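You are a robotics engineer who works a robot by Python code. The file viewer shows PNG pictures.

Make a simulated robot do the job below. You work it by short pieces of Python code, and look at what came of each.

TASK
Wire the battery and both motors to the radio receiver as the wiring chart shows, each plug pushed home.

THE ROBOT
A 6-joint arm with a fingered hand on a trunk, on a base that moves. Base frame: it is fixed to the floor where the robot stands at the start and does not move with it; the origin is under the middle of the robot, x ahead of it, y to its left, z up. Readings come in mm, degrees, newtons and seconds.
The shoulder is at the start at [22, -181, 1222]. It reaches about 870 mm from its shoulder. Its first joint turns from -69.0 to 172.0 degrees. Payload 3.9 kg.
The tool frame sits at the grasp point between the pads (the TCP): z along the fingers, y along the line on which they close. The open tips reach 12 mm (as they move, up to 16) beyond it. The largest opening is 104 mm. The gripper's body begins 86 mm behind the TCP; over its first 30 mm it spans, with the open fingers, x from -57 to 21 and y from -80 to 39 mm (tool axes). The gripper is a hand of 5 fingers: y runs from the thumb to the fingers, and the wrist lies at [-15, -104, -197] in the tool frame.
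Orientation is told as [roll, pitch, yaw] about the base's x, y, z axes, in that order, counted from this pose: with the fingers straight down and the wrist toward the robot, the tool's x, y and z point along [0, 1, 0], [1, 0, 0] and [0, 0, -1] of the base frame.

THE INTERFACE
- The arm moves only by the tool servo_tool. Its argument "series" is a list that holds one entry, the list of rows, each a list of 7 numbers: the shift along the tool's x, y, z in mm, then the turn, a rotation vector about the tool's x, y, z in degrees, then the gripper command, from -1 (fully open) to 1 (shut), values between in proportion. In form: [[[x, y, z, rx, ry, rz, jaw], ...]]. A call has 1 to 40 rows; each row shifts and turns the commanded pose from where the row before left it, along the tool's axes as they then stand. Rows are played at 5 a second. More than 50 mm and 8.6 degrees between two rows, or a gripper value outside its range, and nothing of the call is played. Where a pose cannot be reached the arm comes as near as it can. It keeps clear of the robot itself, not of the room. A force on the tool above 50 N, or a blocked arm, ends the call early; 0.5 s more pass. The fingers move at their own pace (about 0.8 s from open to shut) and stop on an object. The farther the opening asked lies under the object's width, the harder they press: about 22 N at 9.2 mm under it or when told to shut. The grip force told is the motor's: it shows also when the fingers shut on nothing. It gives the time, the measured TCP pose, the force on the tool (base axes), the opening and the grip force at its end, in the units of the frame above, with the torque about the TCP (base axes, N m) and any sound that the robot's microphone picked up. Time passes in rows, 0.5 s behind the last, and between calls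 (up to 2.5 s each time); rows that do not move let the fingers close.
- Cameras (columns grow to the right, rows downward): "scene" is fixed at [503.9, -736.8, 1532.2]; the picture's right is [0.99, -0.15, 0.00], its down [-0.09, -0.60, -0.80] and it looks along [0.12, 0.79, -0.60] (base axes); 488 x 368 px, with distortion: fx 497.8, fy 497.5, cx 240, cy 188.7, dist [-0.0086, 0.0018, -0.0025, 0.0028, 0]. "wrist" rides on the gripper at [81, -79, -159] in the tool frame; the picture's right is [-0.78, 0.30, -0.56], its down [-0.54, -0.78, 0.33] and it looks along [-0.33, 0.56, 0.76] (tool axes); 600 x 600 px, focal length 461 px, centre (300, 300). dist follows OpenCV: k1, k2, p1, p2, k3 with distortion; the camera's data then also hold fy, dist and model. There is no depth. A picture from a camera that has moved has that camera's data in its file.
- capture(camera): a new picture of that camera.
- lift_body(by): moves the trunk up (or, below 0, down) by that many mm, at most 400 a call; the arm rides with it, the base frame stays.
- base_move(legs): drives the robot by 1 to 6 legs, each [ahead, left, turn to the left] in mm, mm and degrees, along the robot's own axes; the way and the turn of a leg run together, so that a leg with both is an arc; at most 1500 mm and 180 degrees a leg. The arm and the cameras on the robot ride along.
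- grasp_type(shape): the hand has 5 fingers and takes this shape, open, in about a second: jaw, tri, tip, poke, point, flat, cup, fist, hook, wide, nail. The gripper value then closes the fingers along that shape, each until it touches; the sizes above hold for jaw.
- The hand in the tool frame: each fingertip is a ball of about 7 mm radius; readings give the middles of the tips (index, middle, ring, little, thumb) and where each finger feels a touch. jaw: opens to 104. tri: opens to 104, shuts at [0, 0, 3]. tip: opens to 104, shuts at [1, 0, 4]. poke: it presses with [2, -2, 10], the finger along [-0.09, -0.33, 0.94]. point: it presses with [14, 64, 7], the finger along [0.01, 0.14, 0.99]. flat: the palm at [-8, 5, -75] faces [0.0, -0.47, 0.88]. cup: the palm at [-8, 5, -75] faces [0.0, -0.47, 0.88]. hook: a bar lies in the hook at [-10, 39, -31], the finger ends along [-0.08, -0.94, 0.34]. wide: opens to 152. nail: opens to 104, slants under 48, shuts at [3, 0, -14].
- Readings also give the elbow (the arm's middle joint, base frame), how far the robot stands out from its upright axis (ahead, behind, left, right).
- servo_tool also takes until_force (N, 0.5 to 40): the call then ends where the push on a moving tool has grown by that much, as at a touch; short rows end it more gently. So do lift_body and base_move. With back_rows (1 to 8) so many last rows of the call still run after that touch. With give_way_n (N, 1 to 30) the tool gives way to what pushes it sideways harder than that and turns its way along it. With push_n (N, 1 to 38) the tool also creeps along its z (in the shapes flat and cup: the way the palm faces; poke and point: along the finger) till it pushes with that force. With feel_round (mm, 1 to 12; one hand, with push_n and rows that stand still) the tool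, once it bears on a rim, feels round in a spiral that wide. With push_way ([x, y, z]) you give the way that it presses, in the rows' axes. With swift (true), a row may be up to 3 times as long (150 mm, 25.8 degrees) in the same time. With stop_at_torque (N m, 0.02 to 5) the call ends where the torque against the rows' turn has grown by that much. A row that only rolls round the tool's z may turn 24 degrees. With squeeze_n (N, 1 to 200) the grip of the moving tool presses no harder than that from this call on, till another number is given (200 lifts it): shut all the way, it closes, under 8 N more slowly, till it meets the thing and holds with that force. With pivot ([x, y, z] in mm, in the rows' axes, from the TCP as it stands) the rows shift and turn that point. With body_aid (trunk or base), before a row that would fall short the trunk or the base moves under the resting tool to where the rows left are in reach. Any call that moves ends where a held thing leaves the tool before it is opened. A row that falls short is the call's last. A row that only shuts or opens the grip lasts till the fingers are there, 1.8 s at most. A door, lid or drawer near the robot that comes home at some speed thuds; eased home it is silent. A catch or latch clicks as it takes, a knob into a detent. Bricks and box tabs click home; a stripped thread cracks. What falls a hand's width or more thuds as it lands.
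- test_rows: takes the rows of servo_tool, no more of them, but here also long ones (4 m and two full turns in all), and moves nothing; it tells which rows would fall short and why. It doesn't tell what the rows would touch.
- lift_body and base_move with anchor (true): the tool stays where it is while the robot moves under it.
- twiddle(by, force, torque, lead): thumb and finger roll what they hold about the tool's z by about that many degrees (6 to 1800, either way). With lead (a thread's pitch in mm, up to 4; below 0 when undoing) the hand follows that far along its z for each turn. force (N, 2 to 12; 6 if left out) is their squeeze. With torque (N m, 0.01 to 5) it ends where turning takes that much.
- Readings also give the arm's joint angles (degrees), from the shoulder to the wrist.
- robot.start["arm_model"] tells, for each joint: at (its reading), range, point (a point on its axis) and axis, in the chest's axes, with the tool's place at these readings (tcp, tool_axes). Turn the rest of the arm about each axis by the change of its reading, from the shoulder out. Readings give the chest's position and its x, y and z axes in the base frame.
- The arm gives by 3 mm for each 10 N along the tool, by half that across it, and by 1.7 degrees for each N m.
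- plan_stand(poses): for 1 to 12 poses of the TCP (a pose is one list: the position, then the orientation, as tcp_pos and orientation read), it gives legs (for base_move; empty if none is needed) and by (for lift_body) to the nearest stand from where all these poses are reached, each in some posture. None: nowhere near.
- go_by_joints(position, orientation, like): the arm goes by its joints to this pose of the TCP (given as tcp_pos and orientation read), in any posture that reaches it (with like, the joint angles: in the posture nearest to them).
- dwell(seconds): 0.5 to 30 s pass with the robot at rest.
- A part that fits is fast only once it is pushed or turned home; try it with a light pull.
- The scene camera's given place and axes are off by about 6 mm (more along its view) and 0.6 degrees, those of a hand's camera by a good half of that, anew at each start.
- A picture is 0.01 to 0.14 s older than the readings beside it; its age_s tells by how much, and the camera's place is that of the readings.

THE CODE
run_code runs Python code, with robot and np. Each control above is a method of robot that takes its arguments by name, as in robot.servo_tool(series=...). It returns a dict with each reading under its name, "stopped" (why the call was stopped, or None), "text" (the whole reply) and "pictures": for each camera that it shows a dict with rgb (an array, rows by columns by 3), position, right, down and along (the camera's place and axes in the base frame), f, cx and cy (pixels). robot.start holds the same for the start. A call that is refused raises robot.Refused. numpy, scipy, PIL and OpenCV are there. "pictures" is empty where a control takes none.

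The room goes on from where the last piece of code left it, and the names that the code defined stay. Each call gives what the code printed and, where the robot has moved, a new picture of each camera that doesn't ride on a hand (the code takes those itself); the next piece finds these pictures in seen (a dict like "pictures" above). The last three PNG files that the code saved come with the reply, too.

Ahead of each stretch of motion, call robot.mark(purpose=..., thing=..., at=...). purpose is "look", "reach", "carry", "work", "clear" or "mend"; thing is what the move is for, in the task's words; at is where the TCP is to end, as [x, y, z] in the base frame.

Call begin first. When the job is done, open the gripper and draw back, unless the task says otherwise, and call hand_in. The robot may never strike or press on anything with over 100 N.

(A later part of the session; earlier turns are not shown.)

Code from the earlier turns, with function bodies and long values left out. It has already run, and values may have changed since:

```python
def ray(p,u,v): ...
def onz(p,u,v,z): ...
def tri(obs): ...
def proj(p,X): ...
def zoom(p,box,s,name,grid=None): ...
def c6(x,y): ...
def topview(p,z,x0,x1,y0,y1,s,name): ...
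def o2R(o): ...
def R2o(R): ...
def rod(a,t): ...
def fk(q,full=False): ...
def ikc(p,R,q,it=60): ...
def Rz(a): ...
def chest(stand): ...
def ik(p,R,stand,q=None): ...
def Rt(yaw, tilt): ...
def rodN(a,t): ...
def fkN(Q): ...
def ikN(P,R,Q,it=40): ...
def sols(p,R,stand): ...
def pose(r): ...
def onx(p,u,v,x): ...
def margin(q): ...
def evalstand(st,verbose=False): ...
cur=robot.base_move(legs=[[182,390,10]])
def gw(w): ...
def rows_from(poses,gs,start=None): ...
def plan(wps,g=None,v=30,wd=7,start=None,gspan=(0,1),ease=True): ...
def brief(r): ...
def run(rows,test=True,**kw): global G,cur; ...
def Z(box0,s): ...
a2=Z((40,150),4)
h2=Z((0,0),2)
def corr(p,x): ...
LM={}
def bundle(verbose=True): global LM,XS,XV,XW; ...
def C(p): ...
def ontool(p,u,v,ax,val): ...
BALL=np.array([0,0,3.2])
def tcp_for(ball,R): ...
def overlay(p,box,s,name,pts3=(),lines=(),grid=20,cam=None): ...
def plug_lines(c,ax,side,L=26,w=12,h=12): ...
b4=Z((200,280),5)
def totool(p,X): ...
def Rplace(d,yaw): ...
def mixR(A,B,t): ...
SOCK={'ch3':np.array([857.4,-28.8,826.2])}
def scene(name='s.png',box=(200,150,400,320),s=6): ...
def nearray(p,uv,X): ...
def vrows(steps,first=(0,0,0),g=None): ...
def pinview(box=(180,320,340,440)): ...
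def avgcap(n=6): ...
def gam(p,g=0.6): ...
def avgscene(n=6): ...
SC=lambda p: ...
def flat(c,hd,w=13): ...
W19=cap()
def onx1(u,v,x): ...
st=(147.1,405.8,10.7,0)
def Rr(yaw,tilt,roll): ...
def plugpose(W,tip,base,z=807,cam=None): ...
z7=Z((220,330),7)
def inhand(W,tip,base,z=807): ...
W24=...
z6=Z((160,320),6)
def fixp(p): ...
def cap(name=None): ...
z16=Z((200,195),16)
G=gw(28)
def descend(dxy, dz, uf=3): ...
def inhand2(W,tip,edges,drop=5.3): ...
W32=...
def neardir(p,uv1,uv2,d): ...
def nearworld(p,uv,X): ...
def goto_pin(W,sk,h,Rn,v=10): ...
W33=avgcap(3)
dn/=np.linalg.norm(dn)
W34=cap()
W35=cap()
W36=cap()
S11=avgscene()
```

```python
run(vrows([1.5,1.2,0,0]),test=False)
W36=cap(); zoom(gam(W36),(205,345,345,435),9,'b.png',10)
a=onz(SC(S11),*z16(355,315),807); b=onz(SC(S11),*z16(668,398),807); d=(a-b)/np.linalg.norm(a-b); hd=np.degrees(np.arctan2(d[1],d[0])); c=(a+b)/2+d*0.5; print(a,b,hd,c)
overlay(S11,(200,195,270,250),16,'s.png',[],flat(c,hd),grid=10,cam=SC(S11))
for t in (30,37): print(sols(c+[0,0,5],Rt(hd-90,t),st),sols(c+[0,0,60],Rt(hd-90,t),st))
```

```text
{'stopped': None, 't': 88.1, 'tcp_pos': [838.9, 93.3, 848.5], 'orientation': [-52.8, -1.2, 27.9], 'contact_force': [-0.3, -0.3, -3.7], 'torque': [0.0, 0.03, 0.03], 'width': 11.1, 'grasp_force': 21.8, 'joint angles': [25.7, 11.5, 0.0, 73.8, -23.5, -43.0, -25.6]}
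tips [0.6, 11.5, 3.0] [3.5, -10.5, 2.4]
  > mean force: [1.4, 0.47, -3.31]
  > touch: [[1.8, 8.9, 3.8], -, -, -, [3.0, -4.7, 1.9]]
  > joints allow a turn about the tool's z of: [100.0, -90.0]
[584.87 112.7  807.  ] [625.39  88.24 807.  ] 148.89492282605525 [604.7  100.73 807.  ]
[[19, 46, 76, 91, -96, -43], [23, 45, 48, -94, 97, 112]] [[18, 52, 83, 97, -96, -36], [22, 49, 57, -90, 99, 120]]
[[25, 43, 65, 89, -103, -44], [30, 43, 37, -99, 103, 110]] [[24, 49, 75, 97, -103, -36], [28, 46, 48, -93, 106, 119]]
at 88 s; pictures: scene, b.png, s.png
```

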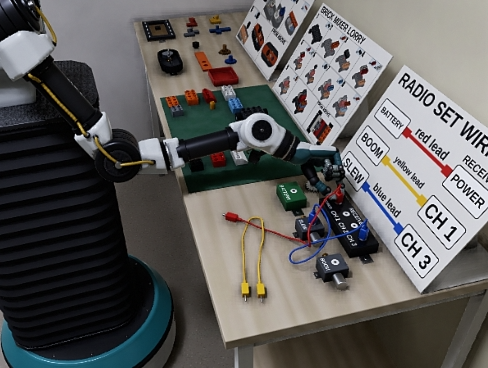

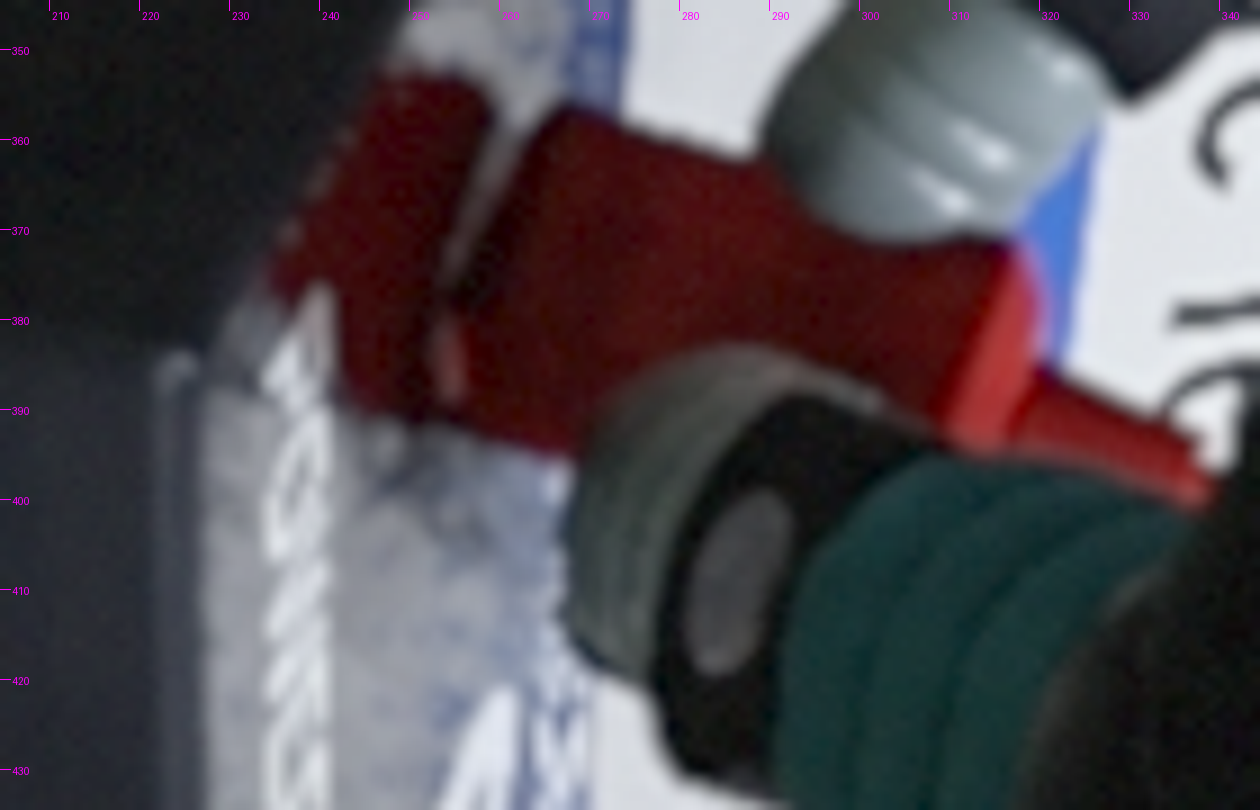

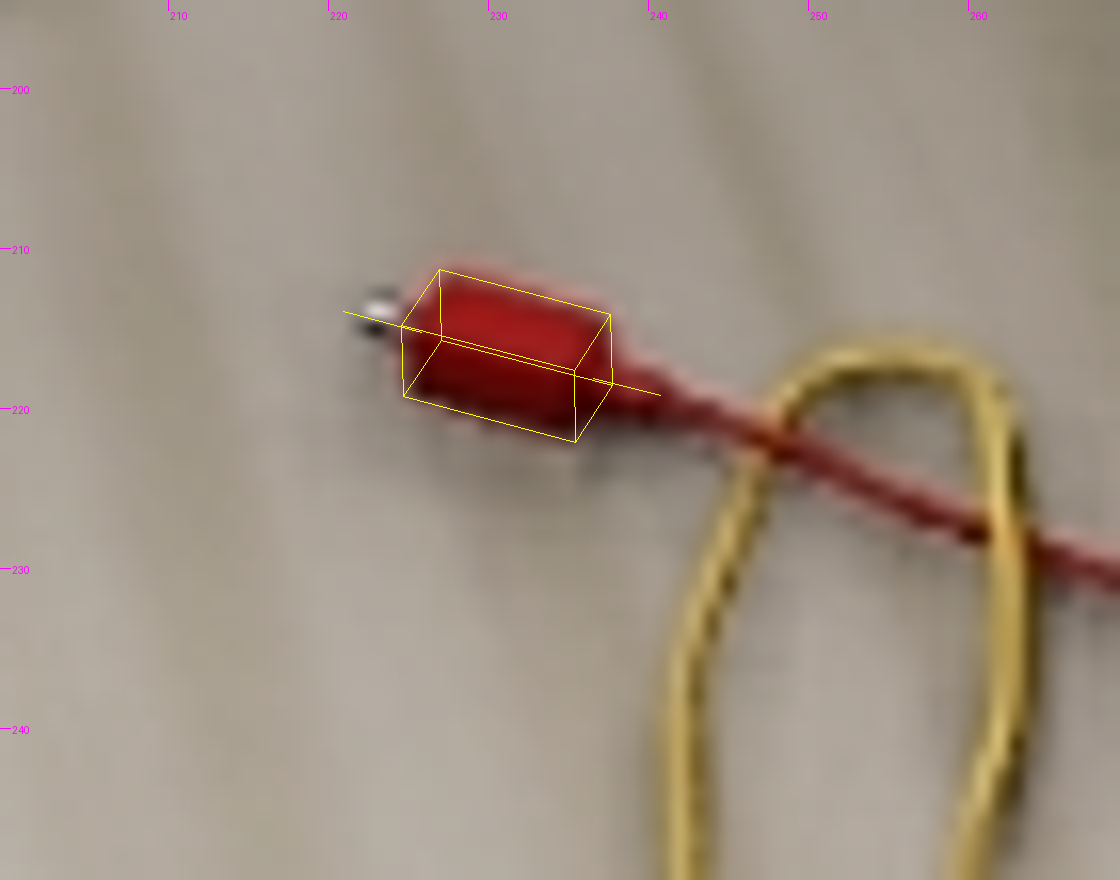

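```python
def release(first=(0,0,0),drop=2.5,w=26,out=40,up=16):
    global G
    P,R=pose(cur); back=-R[:,2]
    rel=vrows([-drop],first=first,g=1)+vrows([0],g=gw(15))+vrows([0],g=gw(w))
    G=gw(w); st0=(P+np.array(first)+[0,0,-drop],R)
    return run(rel+plan([(P+[0,0,3]+back*10,R),(P+back*out+[0,0,up],R)],start=st0,v=18,ease=False),test=False)
robot.mark(purpose='clear',thing='red lead plug in POWER',at=[824,122,888])
release(first=(0,0.5,0))
P,R=pose(cur); Rg=Rt(58,35); ax=np.array([np.cos(np.radians(149)),np.sin(np.radians(149)),0]); r2c=c.copy()
tg=tcp_for((*(r2c-2.5*ax)[:2],834),Rg)
rows=plan([((715,125,915),mixR(R,Rg,.45)),(tg+[8,3,26],mixR(R,Rg,.95)),(tg,Rg)],g=gw(22),v=28,wd=7.5,gspan=(0.2,0.7))
t=robot.test_rows(series=[rows])['text']; print(len(rows),t[:60])
if t.startswith('every row'):
    robot.mark(purpose='reach',thing='second red lead plug',at=tg.tolist())
    run(rows,test=False); W37=cap(); S12=scene()
    overlay(W37,(200,280,420,500),5,'b.png',[],flat(r2c,149))
```

```text
{'stopped': None, 't': 90.4, 'tcp_pos': [823.3, 121.4, 890.0], 'orientation': [-52.8, -1.3, 27.9], 'contact_force': [-0.3, 0.5, 0.3], 'torque': [0.03, -0.01, 0.02], 'width': 28.8, 'grasp_force': 0.1, 'joint angles': [25.1, 8.4, 0.0, 83.7, -23.7, -51.8, -29.7]}
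tips [0.3, 20.0, 3.5] [0.0, -21.0, 2.7]
  > joints allow a turn about the tool's z of: [120.0, -110.0]
15 every row is in reach
fingertips at the last pose, as now be
{'stopped': None, 't': 93.7, 'tcp_pos': [607.4, 99.3, 837.5], 'orientation': [35.1, 0.0, 57.8], 'contact_force': [-0.3, 0.5, -0.2], 'torque': [0.02, 0.03, 0.01], 'width': 22.4, 'grasp_force': 0.1, 'joint angles': [21.7, 46.6, 0.0, 74.0, 93.4, -99.7, -38.8]}
tips [-0.7, 18.3, 4.6] [-0.1, -19.4, 2.7]
  > joints allow a turn about the tool's z of: [90.0, -20.0]
at 94 s; pictures: scene, s.png, b.png
```

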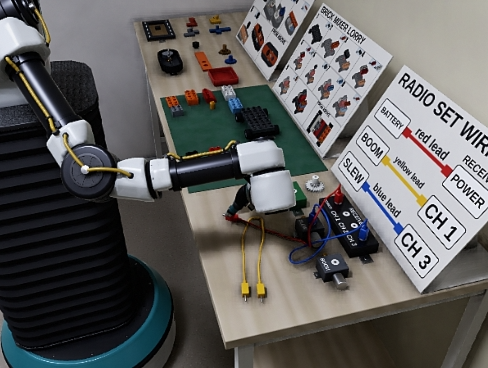

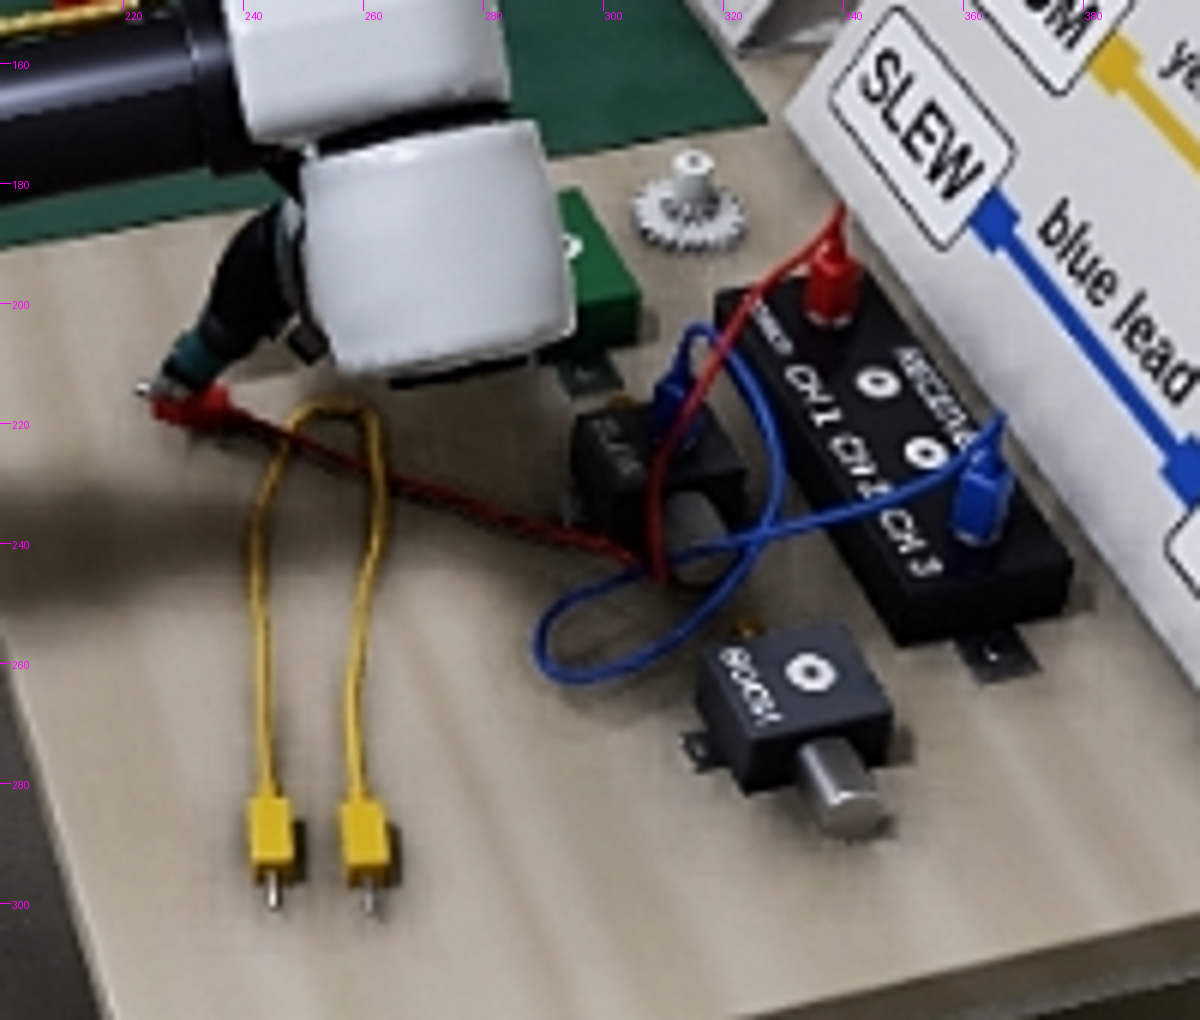

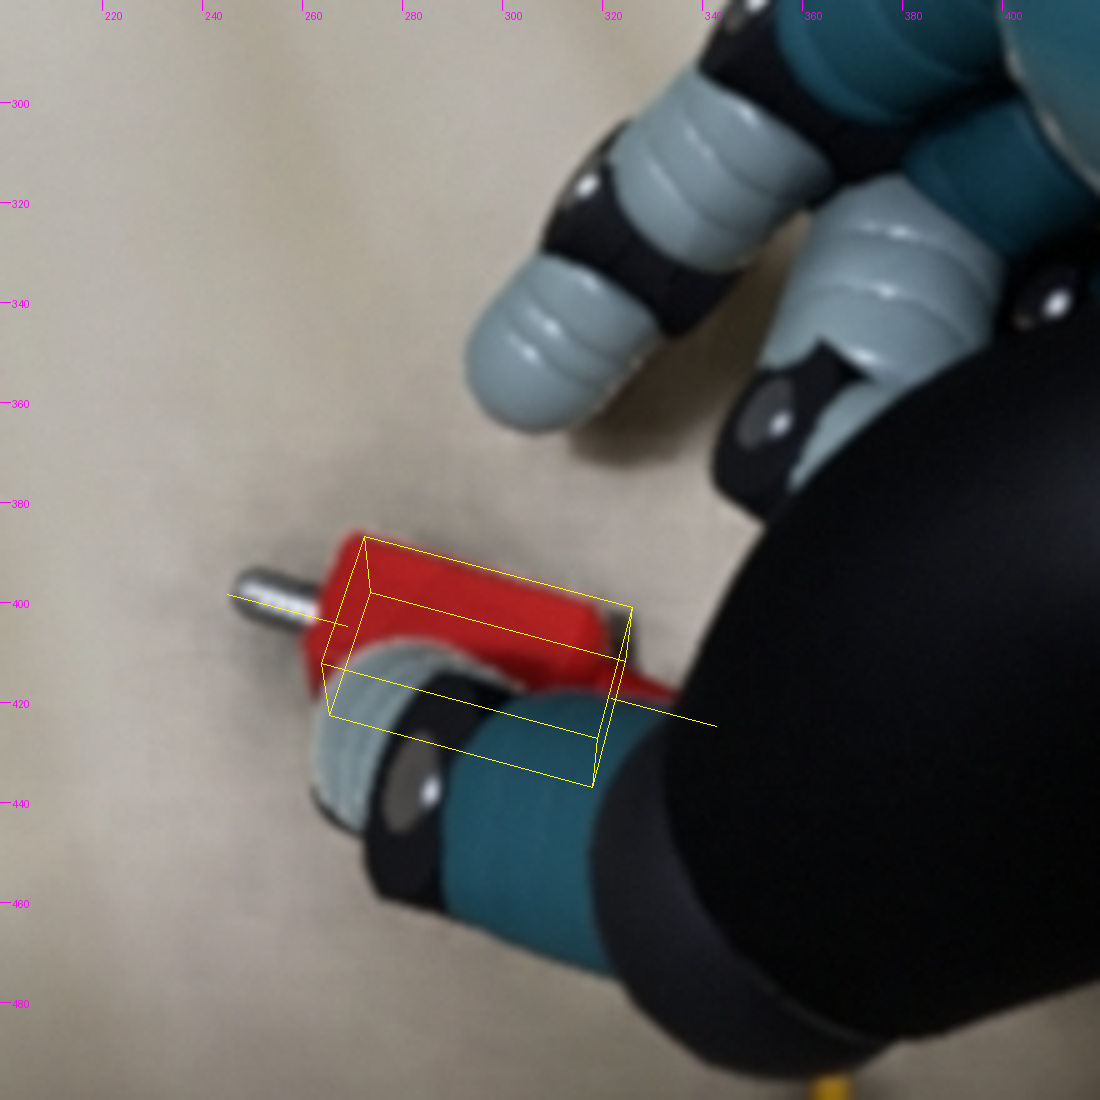

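```python
e1=onz(C(W37),*b4(352,529),813.5);e2=onz(C(W37),*b4(598,602),813.5); d=(e1-e2)/np.linalg.norm(e1-e2); print(np.degrees(np.arctan2(d[1],d[0])))
nrm=np.array([ax[1],-ax[0],0]); c1=(e1+e2)/2-6.5*nrm
B=W37['tcp']+W37['R']@BALL; al,la=(B-c1)@ax,(B-c1)@nrm; print('ball rel',al,la,B[2])
descend((-2.8-al)*ax-la*nrm,B[2]-810)
W38=cap(); print('ball',W38['tcp']+W38['R']@BALL); zoom(W38,(200,280,420,500),5,'b.png',20)
```

```text
147.16490106731862
ball rel -3.820575994195798 0.4988125010001655 833.8774055067724
{'stopped': "stopped in row 10: the force on the tool changed by as much as was asked; the commanded pose now lies on the row's line, as far along as the tool got", 't': 96.4, 'tcp_pos': [606.3, 99.8, 812.5], 'orientation': [34.8, 0.1, 57.8], 'contact_force': [-1.2, 0.5, 1.6], 'torque': [-0.02, 0.05, 0.01], 'width': 22.5, 'grasp_force': 0.1, 'joint angles': [22.2, 44.3, 0.0, 70.4, 90.4, -99.4, -42.2]}
tips [-0.7, 18.3, 4.6] [-0.1, -19.4, 2.7]
  > touch: [-, -, -, -, [-5.0, -20.1, 11.1]]
  > joints allow a turn about the tool's z of: [100.0, -20.0]
  > stopped in row 10: the force on the tool changed by as much as was asked; the commanded pose now lies on the row's line, as far along as the tool got
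ball [605.   100.56 810.2 ]
at 96 s; pictures: scene, b.png
```

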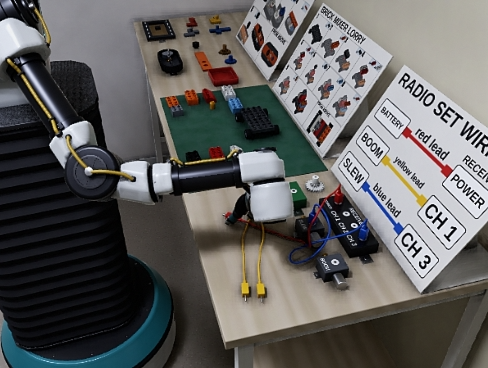

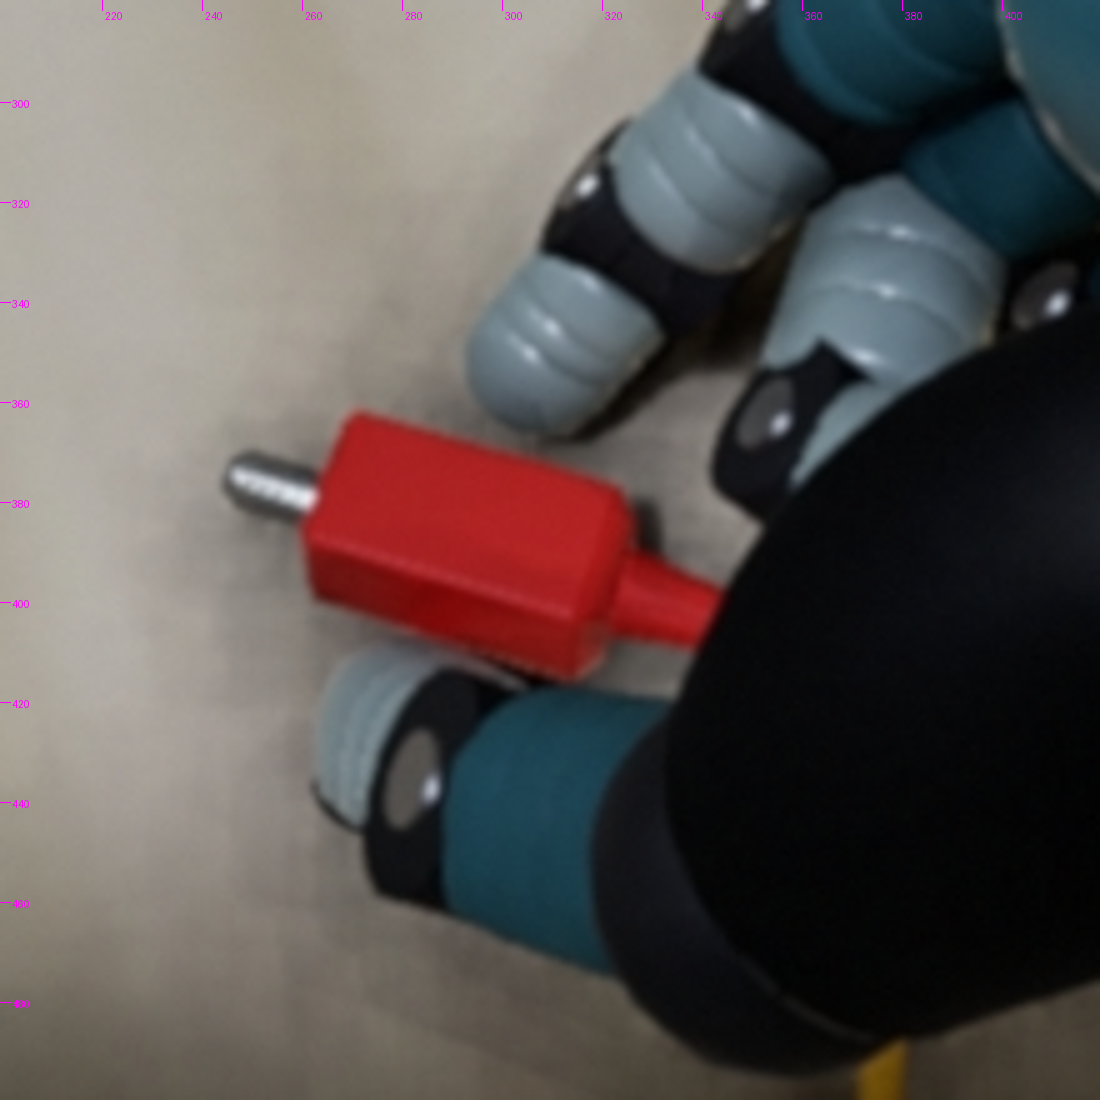

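```python
def pinch(dv=(0,0,-0.3)):
    P,R=pose(cur); d=R.T@np.array(dv,float)
    return run([[*d,0,0,0,gw(15)],[0,0,0,0,0,0,gw(9)],[0,0,0,0,0,0,1],[0,0,0,0,0,0,1]],test=False)
robot.mark(purpose='work',thing='second red lead plug',at=cur['tcp_pos'])
pinch()
W39=cap(); zoom(W39,(220,330,380,450),7,'b.png',10)
```

```text
{'stopped': None, 't': 98.2, 'tcp_pos': [607.0, 99.4, 812.2], 'orientation': [35.0, 0.1, 57.8], 'contact_force': [1.8, 1.0, 0.9], 'torque': [0.02, -0.04, 0.05], 'width': 14.0, 'grasp_force': 21.9, 'joint angles': [22.4, 44.2, 0.0, 69.9, 90.2, -99.5, -42.5]}
tips [0.8, 10.0, 3.6] [-0.4, -9.8, 1.6]
  > mean force: [0.18, -0.13, 1.09]
  > touch: [[1.3, 7.7, 2.7], -, -, -, [-0.3, -4.9, 1.8]]
  > joints allow a turn about the tool's z of: [100.0, -20.0]
at 99 s; pictures: scene, b.png
```

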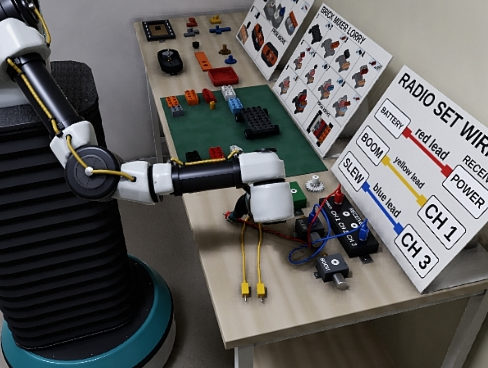

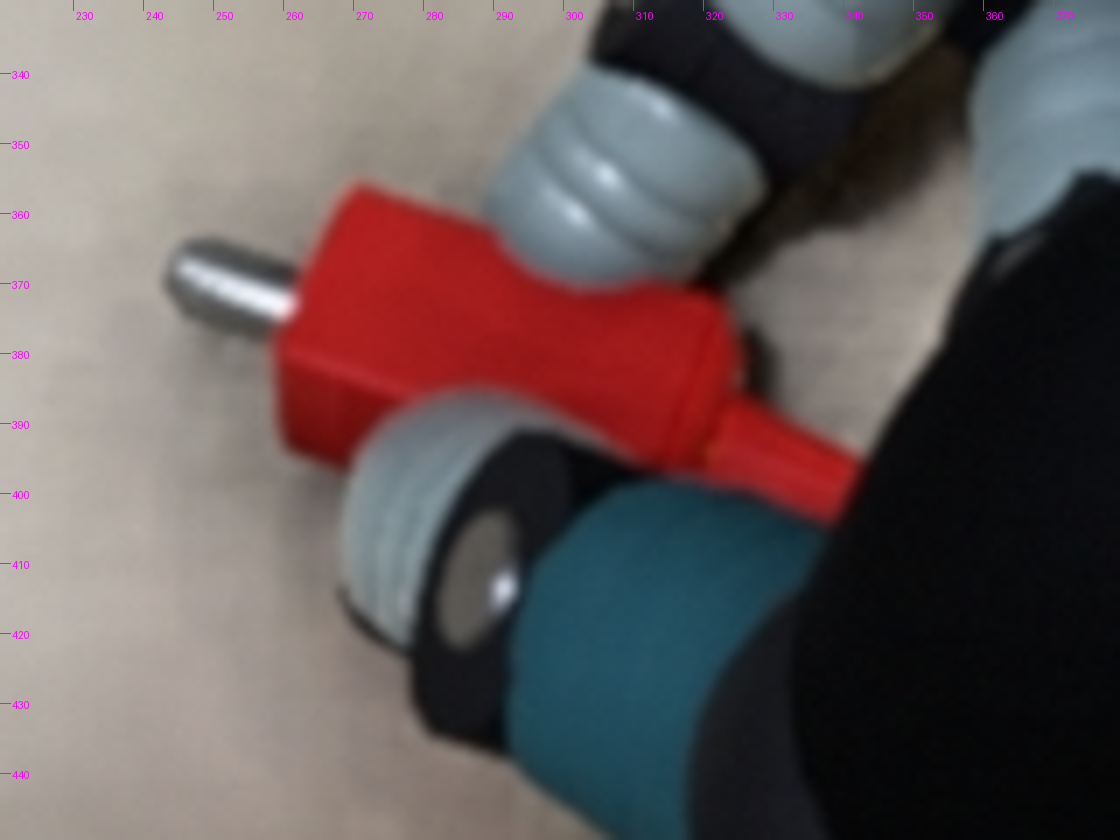

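```python
PIN,DIR=inhand2(W39,z7(165,275),[(z7(355,180),z7(722,292)),(z7(277,345),z7(420,393))]); print(PIN,DIR,W39['tcp'])
SOCK['bat']=LM['bat'].copy()
Rp=Rplace(DIR,42); tp=SOCK['bat']+[0,0,24]-Rp@PIN; print(tp,R2o(Rp),sols(tp,Rp,st))
robot.mark(purpose='carry',thing='second red lead plug to BATTERY',at=tp.tolist())
P,R=pose(cur)
rows=plan([(P+[1,0,16],R),(P+[18,6,48],mixR(R,Rp,.15)),((700,135,892),mixR(R,Rp,.65)),(tp,Rp)],v=20,wd=6.5)
t=robot.test_rows(series=[rows])['text']; print(len(rows),t[:60])
if t.startswith('every row'):
    run(rows,test=False); W40=cap('a.png'); S13=scene()
    overlay(W40,(160,320,360,440),6,'b.png',[SOCK['bat'],W40['tcp']+W40['R']@PIN],[(SOCK['bat'],SOCK['bat']+[0,0,24])],grid=10)
```

```text
[20.12  2.47 20.53] [0.82 0.04 0.57] [605.96  98.98 811.  ]
[750.52 150.   880.23] [-55.04   2.04  42.  ] [[10, 9, 105, -11, -54, -47]]
17 every row is in reach
fingertips at the last pose, as now be
{'stopped': None, 't': 102.5, 'tcp_pos': [749.3, 151.2, 879.9], 'orientation': [-54.8, 2.3, 42.2], 'contact_force': [-0.8, -0.2, 0.3], 'torque': [0.0, 0.01, 0.02], 'width': 12.5, 'grasp_force': 21.8, 'joint angles': [10.0, 8.4, 0.0, 105.2, -11.7, -54.4, -47.2]}
tips [0.8, 10.0, 3.6] [-0.3, -10.0, 2.3]
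  > touch: [[0.6, 7.3, 3.3], -, -, -, [0.0, -5.7, 2.0]]
  > joints allow a turn about the tool's z of: [180.0, -150.0]
at 104 s; pictures: scene, a.png, s.png, b.png
```

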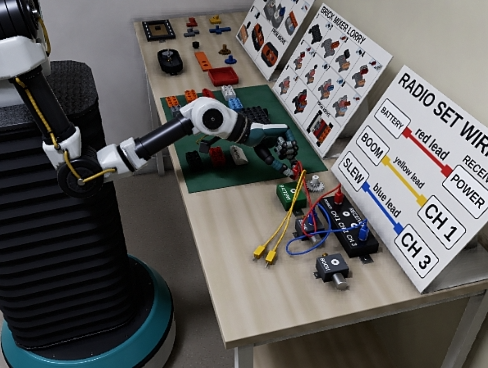

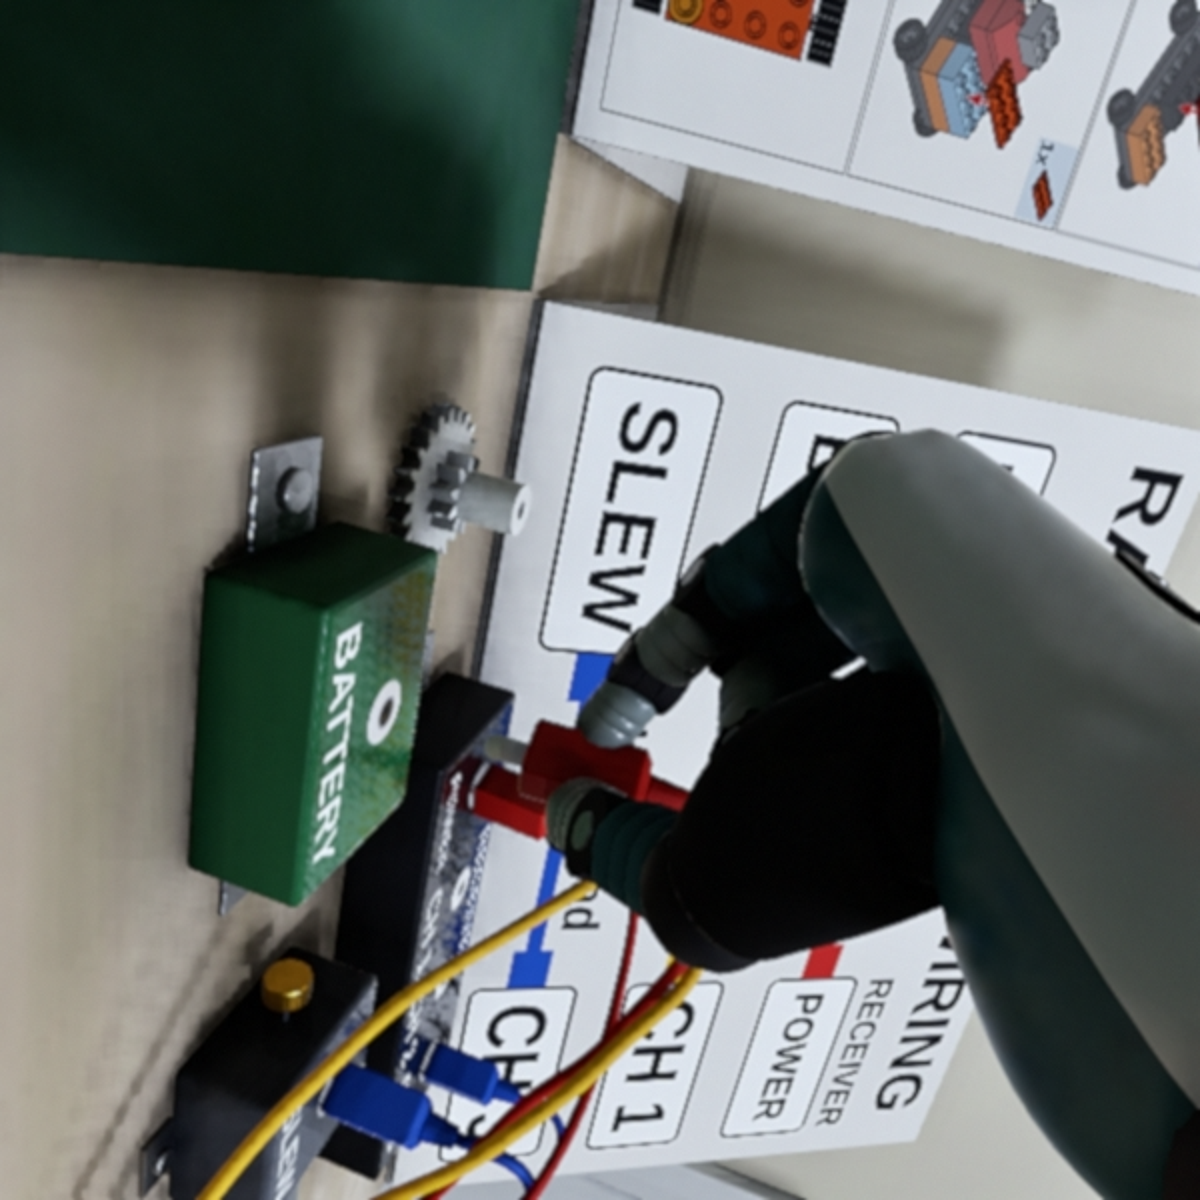

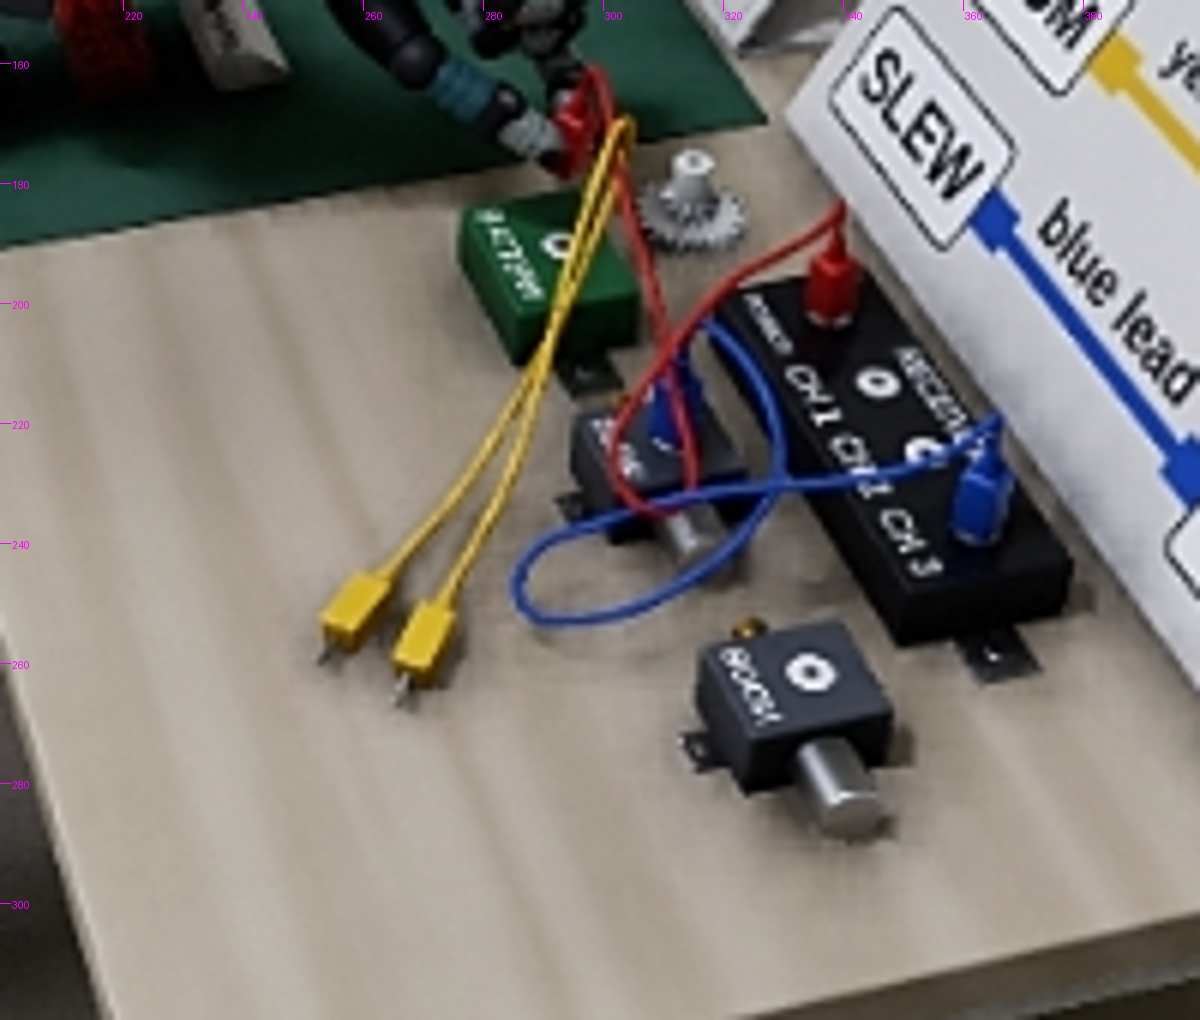

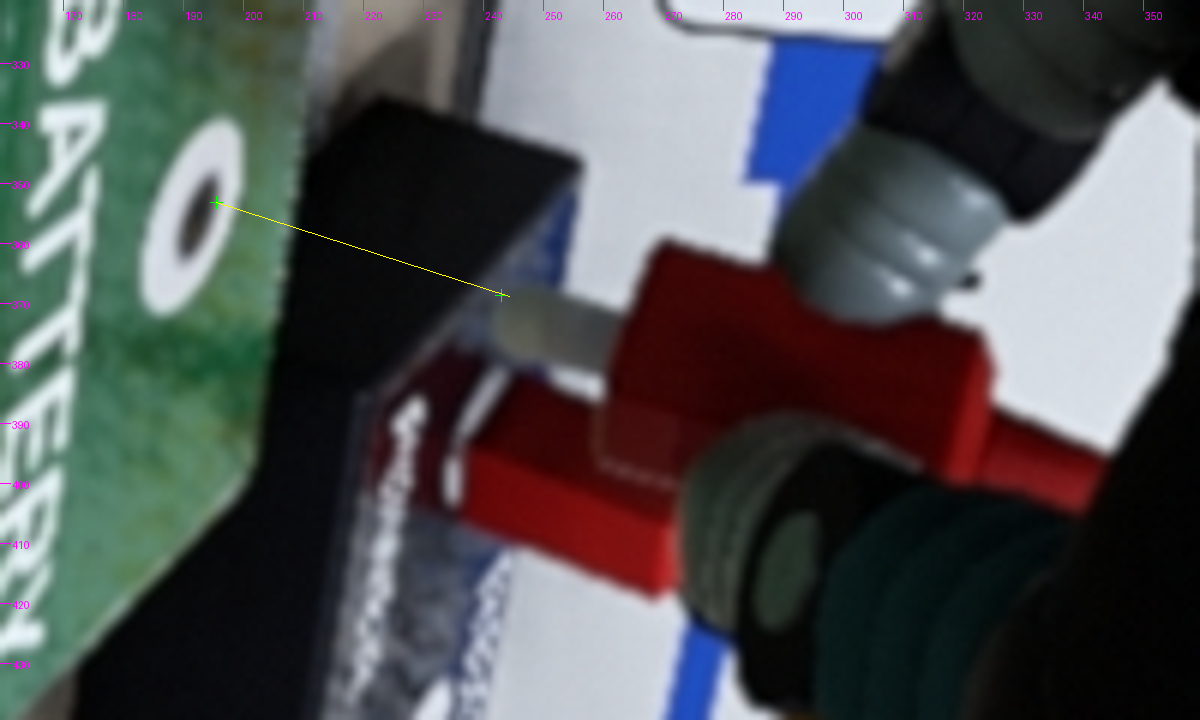

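```python
PIN=nearray(W40,z6(492,318),PIN+[0,-1.5,0]); DIR=neardir(W40,z6(492,318),z6(1110,481),DIR+[0,-0.04,0]); print(PIN,DIR)
print(onz(C(W40),*z6(192,217),826.5),tri([(C(W40),*z6(192,217)),(XV['W2'],*a2(515,725)),(C(W19),*h2(723,430)),(C(W24),*h2(385,180)),(C(W32),*h2(42,763))]))
X,_=tri([(C(W40),*z6(192,217)),(XV['W2'],*a2(515,725)),(C(W19),*h2(723,430)),(C(W24),*h2(385,180)),(C(W32),*h2(42,763))])
sk=nearworld(W40,z6(192,217),X); print(sk)
Rp=Rplace(DIR,42)
goto_pin(W40,sk,3.5,Rp); W41=avgcap(3)
overlay(gam(W41),(205,345,305,415),12,'b.png',[sk,W41['tcp']+W41['R']@PIN],[(sk,sk+[0,0,16])],grid=5)
print('pin',W41['tcp']+W41['R']@PIN-sk)
```

```text
[20.08  0.63 20.67] [ 0.82 -0.02  0.58]
[754.48 145.58 826.5 ] (array([755.02, 146.73, 826.68]), [1.29, 0.61, 0.89, 0.42, 0.36])
[754.44 145.6  826.52]
{'stopped': None, 't': 105.8, 'tcp_pos': [751.2, 150.7, 858.2], 'orientation': [-54.8, -1.3, 42.1], 'contact_force': [0.0, -0.4, -0.6], 'torque': [0.02, 0.01, -0.02], 'width': 12.5, 'grasp_force': 22.4, 'joint angles': [7.5, 9.2, 0.0, 102.4, -12.0, -46.7, -42.9]}
tips [0.8, 10.0, 3.6] [-0.3, -10.0, 2.3]
  > touch: [[0.9, 7.4, 3.0], -, -, -, [-0.2, -6.5, 2.4]]
  > joints allow a turn about the tool's z of: [20.0, -150.0]
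pin [1.54 0.98 2.18]
at 106 s; pictures: scene, b.png
```

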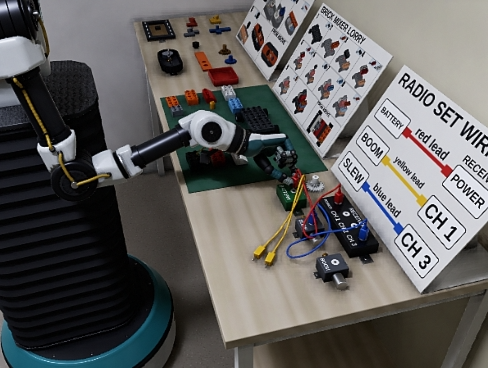

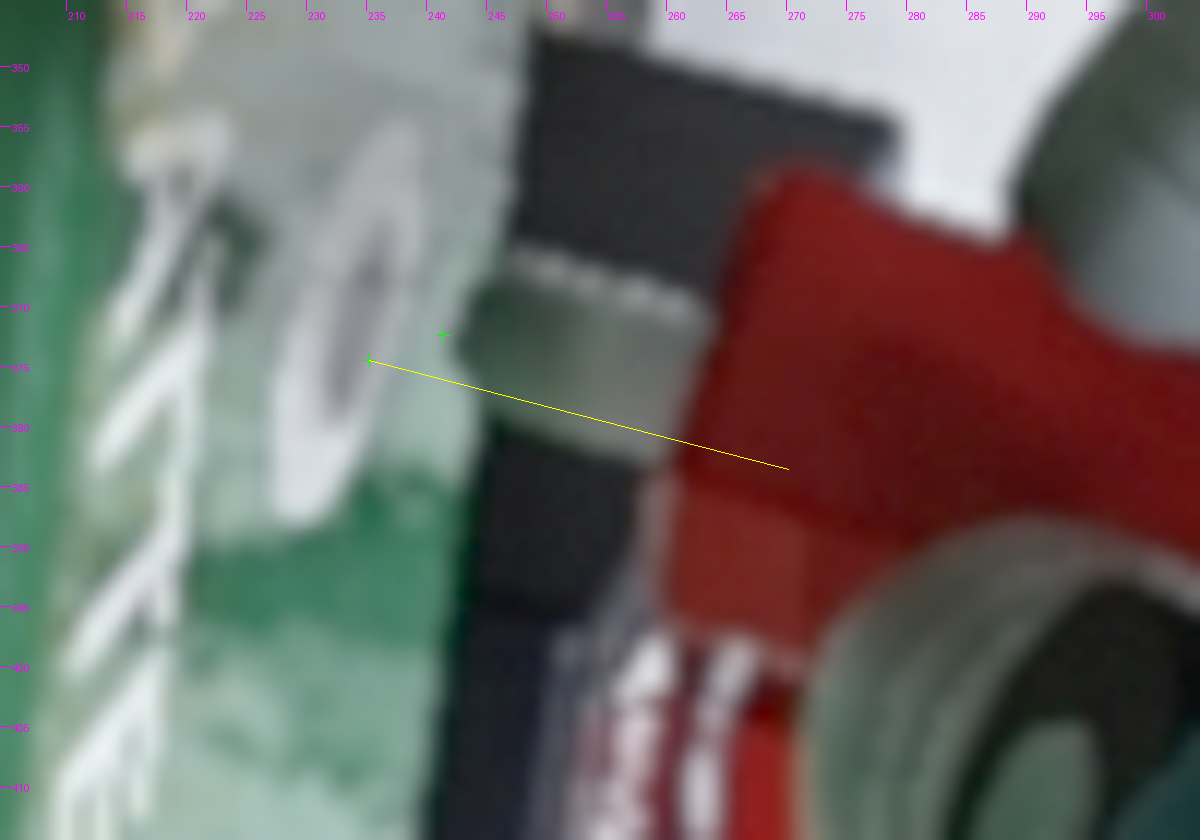

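```python
robot.mark(purpose='work',thing='second red lead plug into BATTERY',at=(pose(cur)[0]+[0,0,-13]).tolist())
run(vrows([-1,-1,-1.5,-1.5,-1.5,-1.5,-1.5,-1.5],first=(-0.4,-0.3,0)),test=False,until_force=6.5)
W42=cap(); zoom(gam(W42),(205,345,345,435),9,'b.png',10)
```

```text
{'stopped': None, 't': 108.0, 'tcp_pos': [751.0, 148.5, 850.2], 'orientation': [-55.1, -1.6, 42.1], 'contact_force': [0.9, 1.1, 4.3], 'torque': [-0.01, -0.07, -0.01], 'width': 12.6, 'grasp_force': 21.8, 'joint angles': [7.0, 9.3, 0.0, 101.0, -12.5, -44.6, -42.2]}
tips [0.8, 10.0, 3.6] [-0.3, -10.0, 2.3]
  > touch: [[0.6, 7.1, 3.6], -, -, -, [0.1, -4.4, 1.8]]
  > joints allow a turn about the tool's z of: [20.0, -150.0]
at 108 s; pictures: scene, b.png
```

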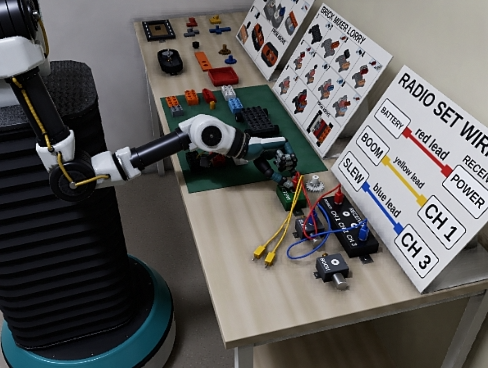

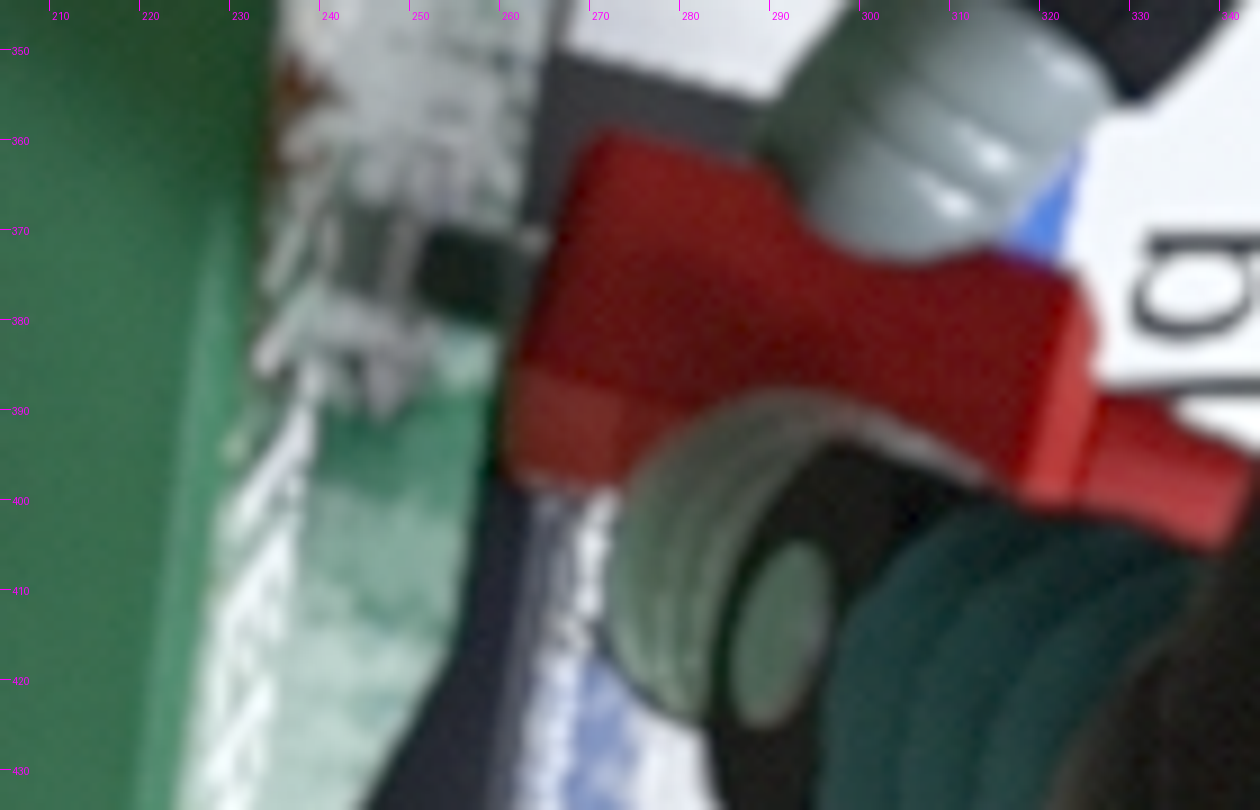

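```python
run(vrows([-2,-2,-2,-2,-1.5,-1.5,-1.5,-1.5]),test=False,until_force=12)
W43=cap(); zoom(gam(W43),(205,345,345,435),9,'a.png',10)
if 'snap' in cur['text']:
    f=cur['contact_force'][2]; up=min(13.5,(f+3)*0.85)
    run(vrows([up*k for k in (.28,.28,.22,.13,.09)]+[0,0]),test=False)
    W44=cap(); zoom(gam(W44),(205,345,345,435),9,'b.png',10)
S14=avgscene(); zoom(S14,(235,160,395,290),8,'s.png',10)
```

```text
{'stopped': None, 't': 110.0, 'tcp_pos': [750.3, 150.4, 844.0], 'orientation': [-55.7, -1.9, 42.2], 'contact_force': [-2.0, 2.8, 16.2], 'torque': [0.02, -0.06, -0.02], 'width': 12.9, 'grasp_force': 21.7, 'joint angles': [6.6, 9.1, 0.0, 99.4, -13.6, -42.1, -41.3]}
tips [0.8, 10.0, 3.6] [-1.7, -10.3, 0.8]
  > touch: [[1.3, 8.5, 3.1], -, -, -, [-0.4, -5.1, 1.6]]
  > joints allow a turn about the tool's z of: [20.0, -160.0]
  > heard: snap
{'stopped': None, 't': 111.5, 'tcp_pos': [750.5, 148.6, 845.9], 'orientation': [-54.8, -1.3, 42.2], 'contact_force': [-1.9, 1.8, -1.4], 'torque': [0.03, 0.04, 0.02], 'width': 12.9, 'grasp_force': 22.6, 'joint angles': [6.9, 9.4, 0.0, 100.6, -12.4, -44.5, -42.1]}
tips [0.8, 10.0, 3.6] [1.1, -10.9, 1.7]
  > mean force: [-0.52, 2.19, -1.1]
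  > touch: [[0.7, 7.6, 3.1], -, -, -, [1.1, -5.5, 2.5]]
  > joints allow a turn about the tool's z of: [20.0, -150.0]
at 112 s; pictures: scene, a.png, b.png, s.png
```

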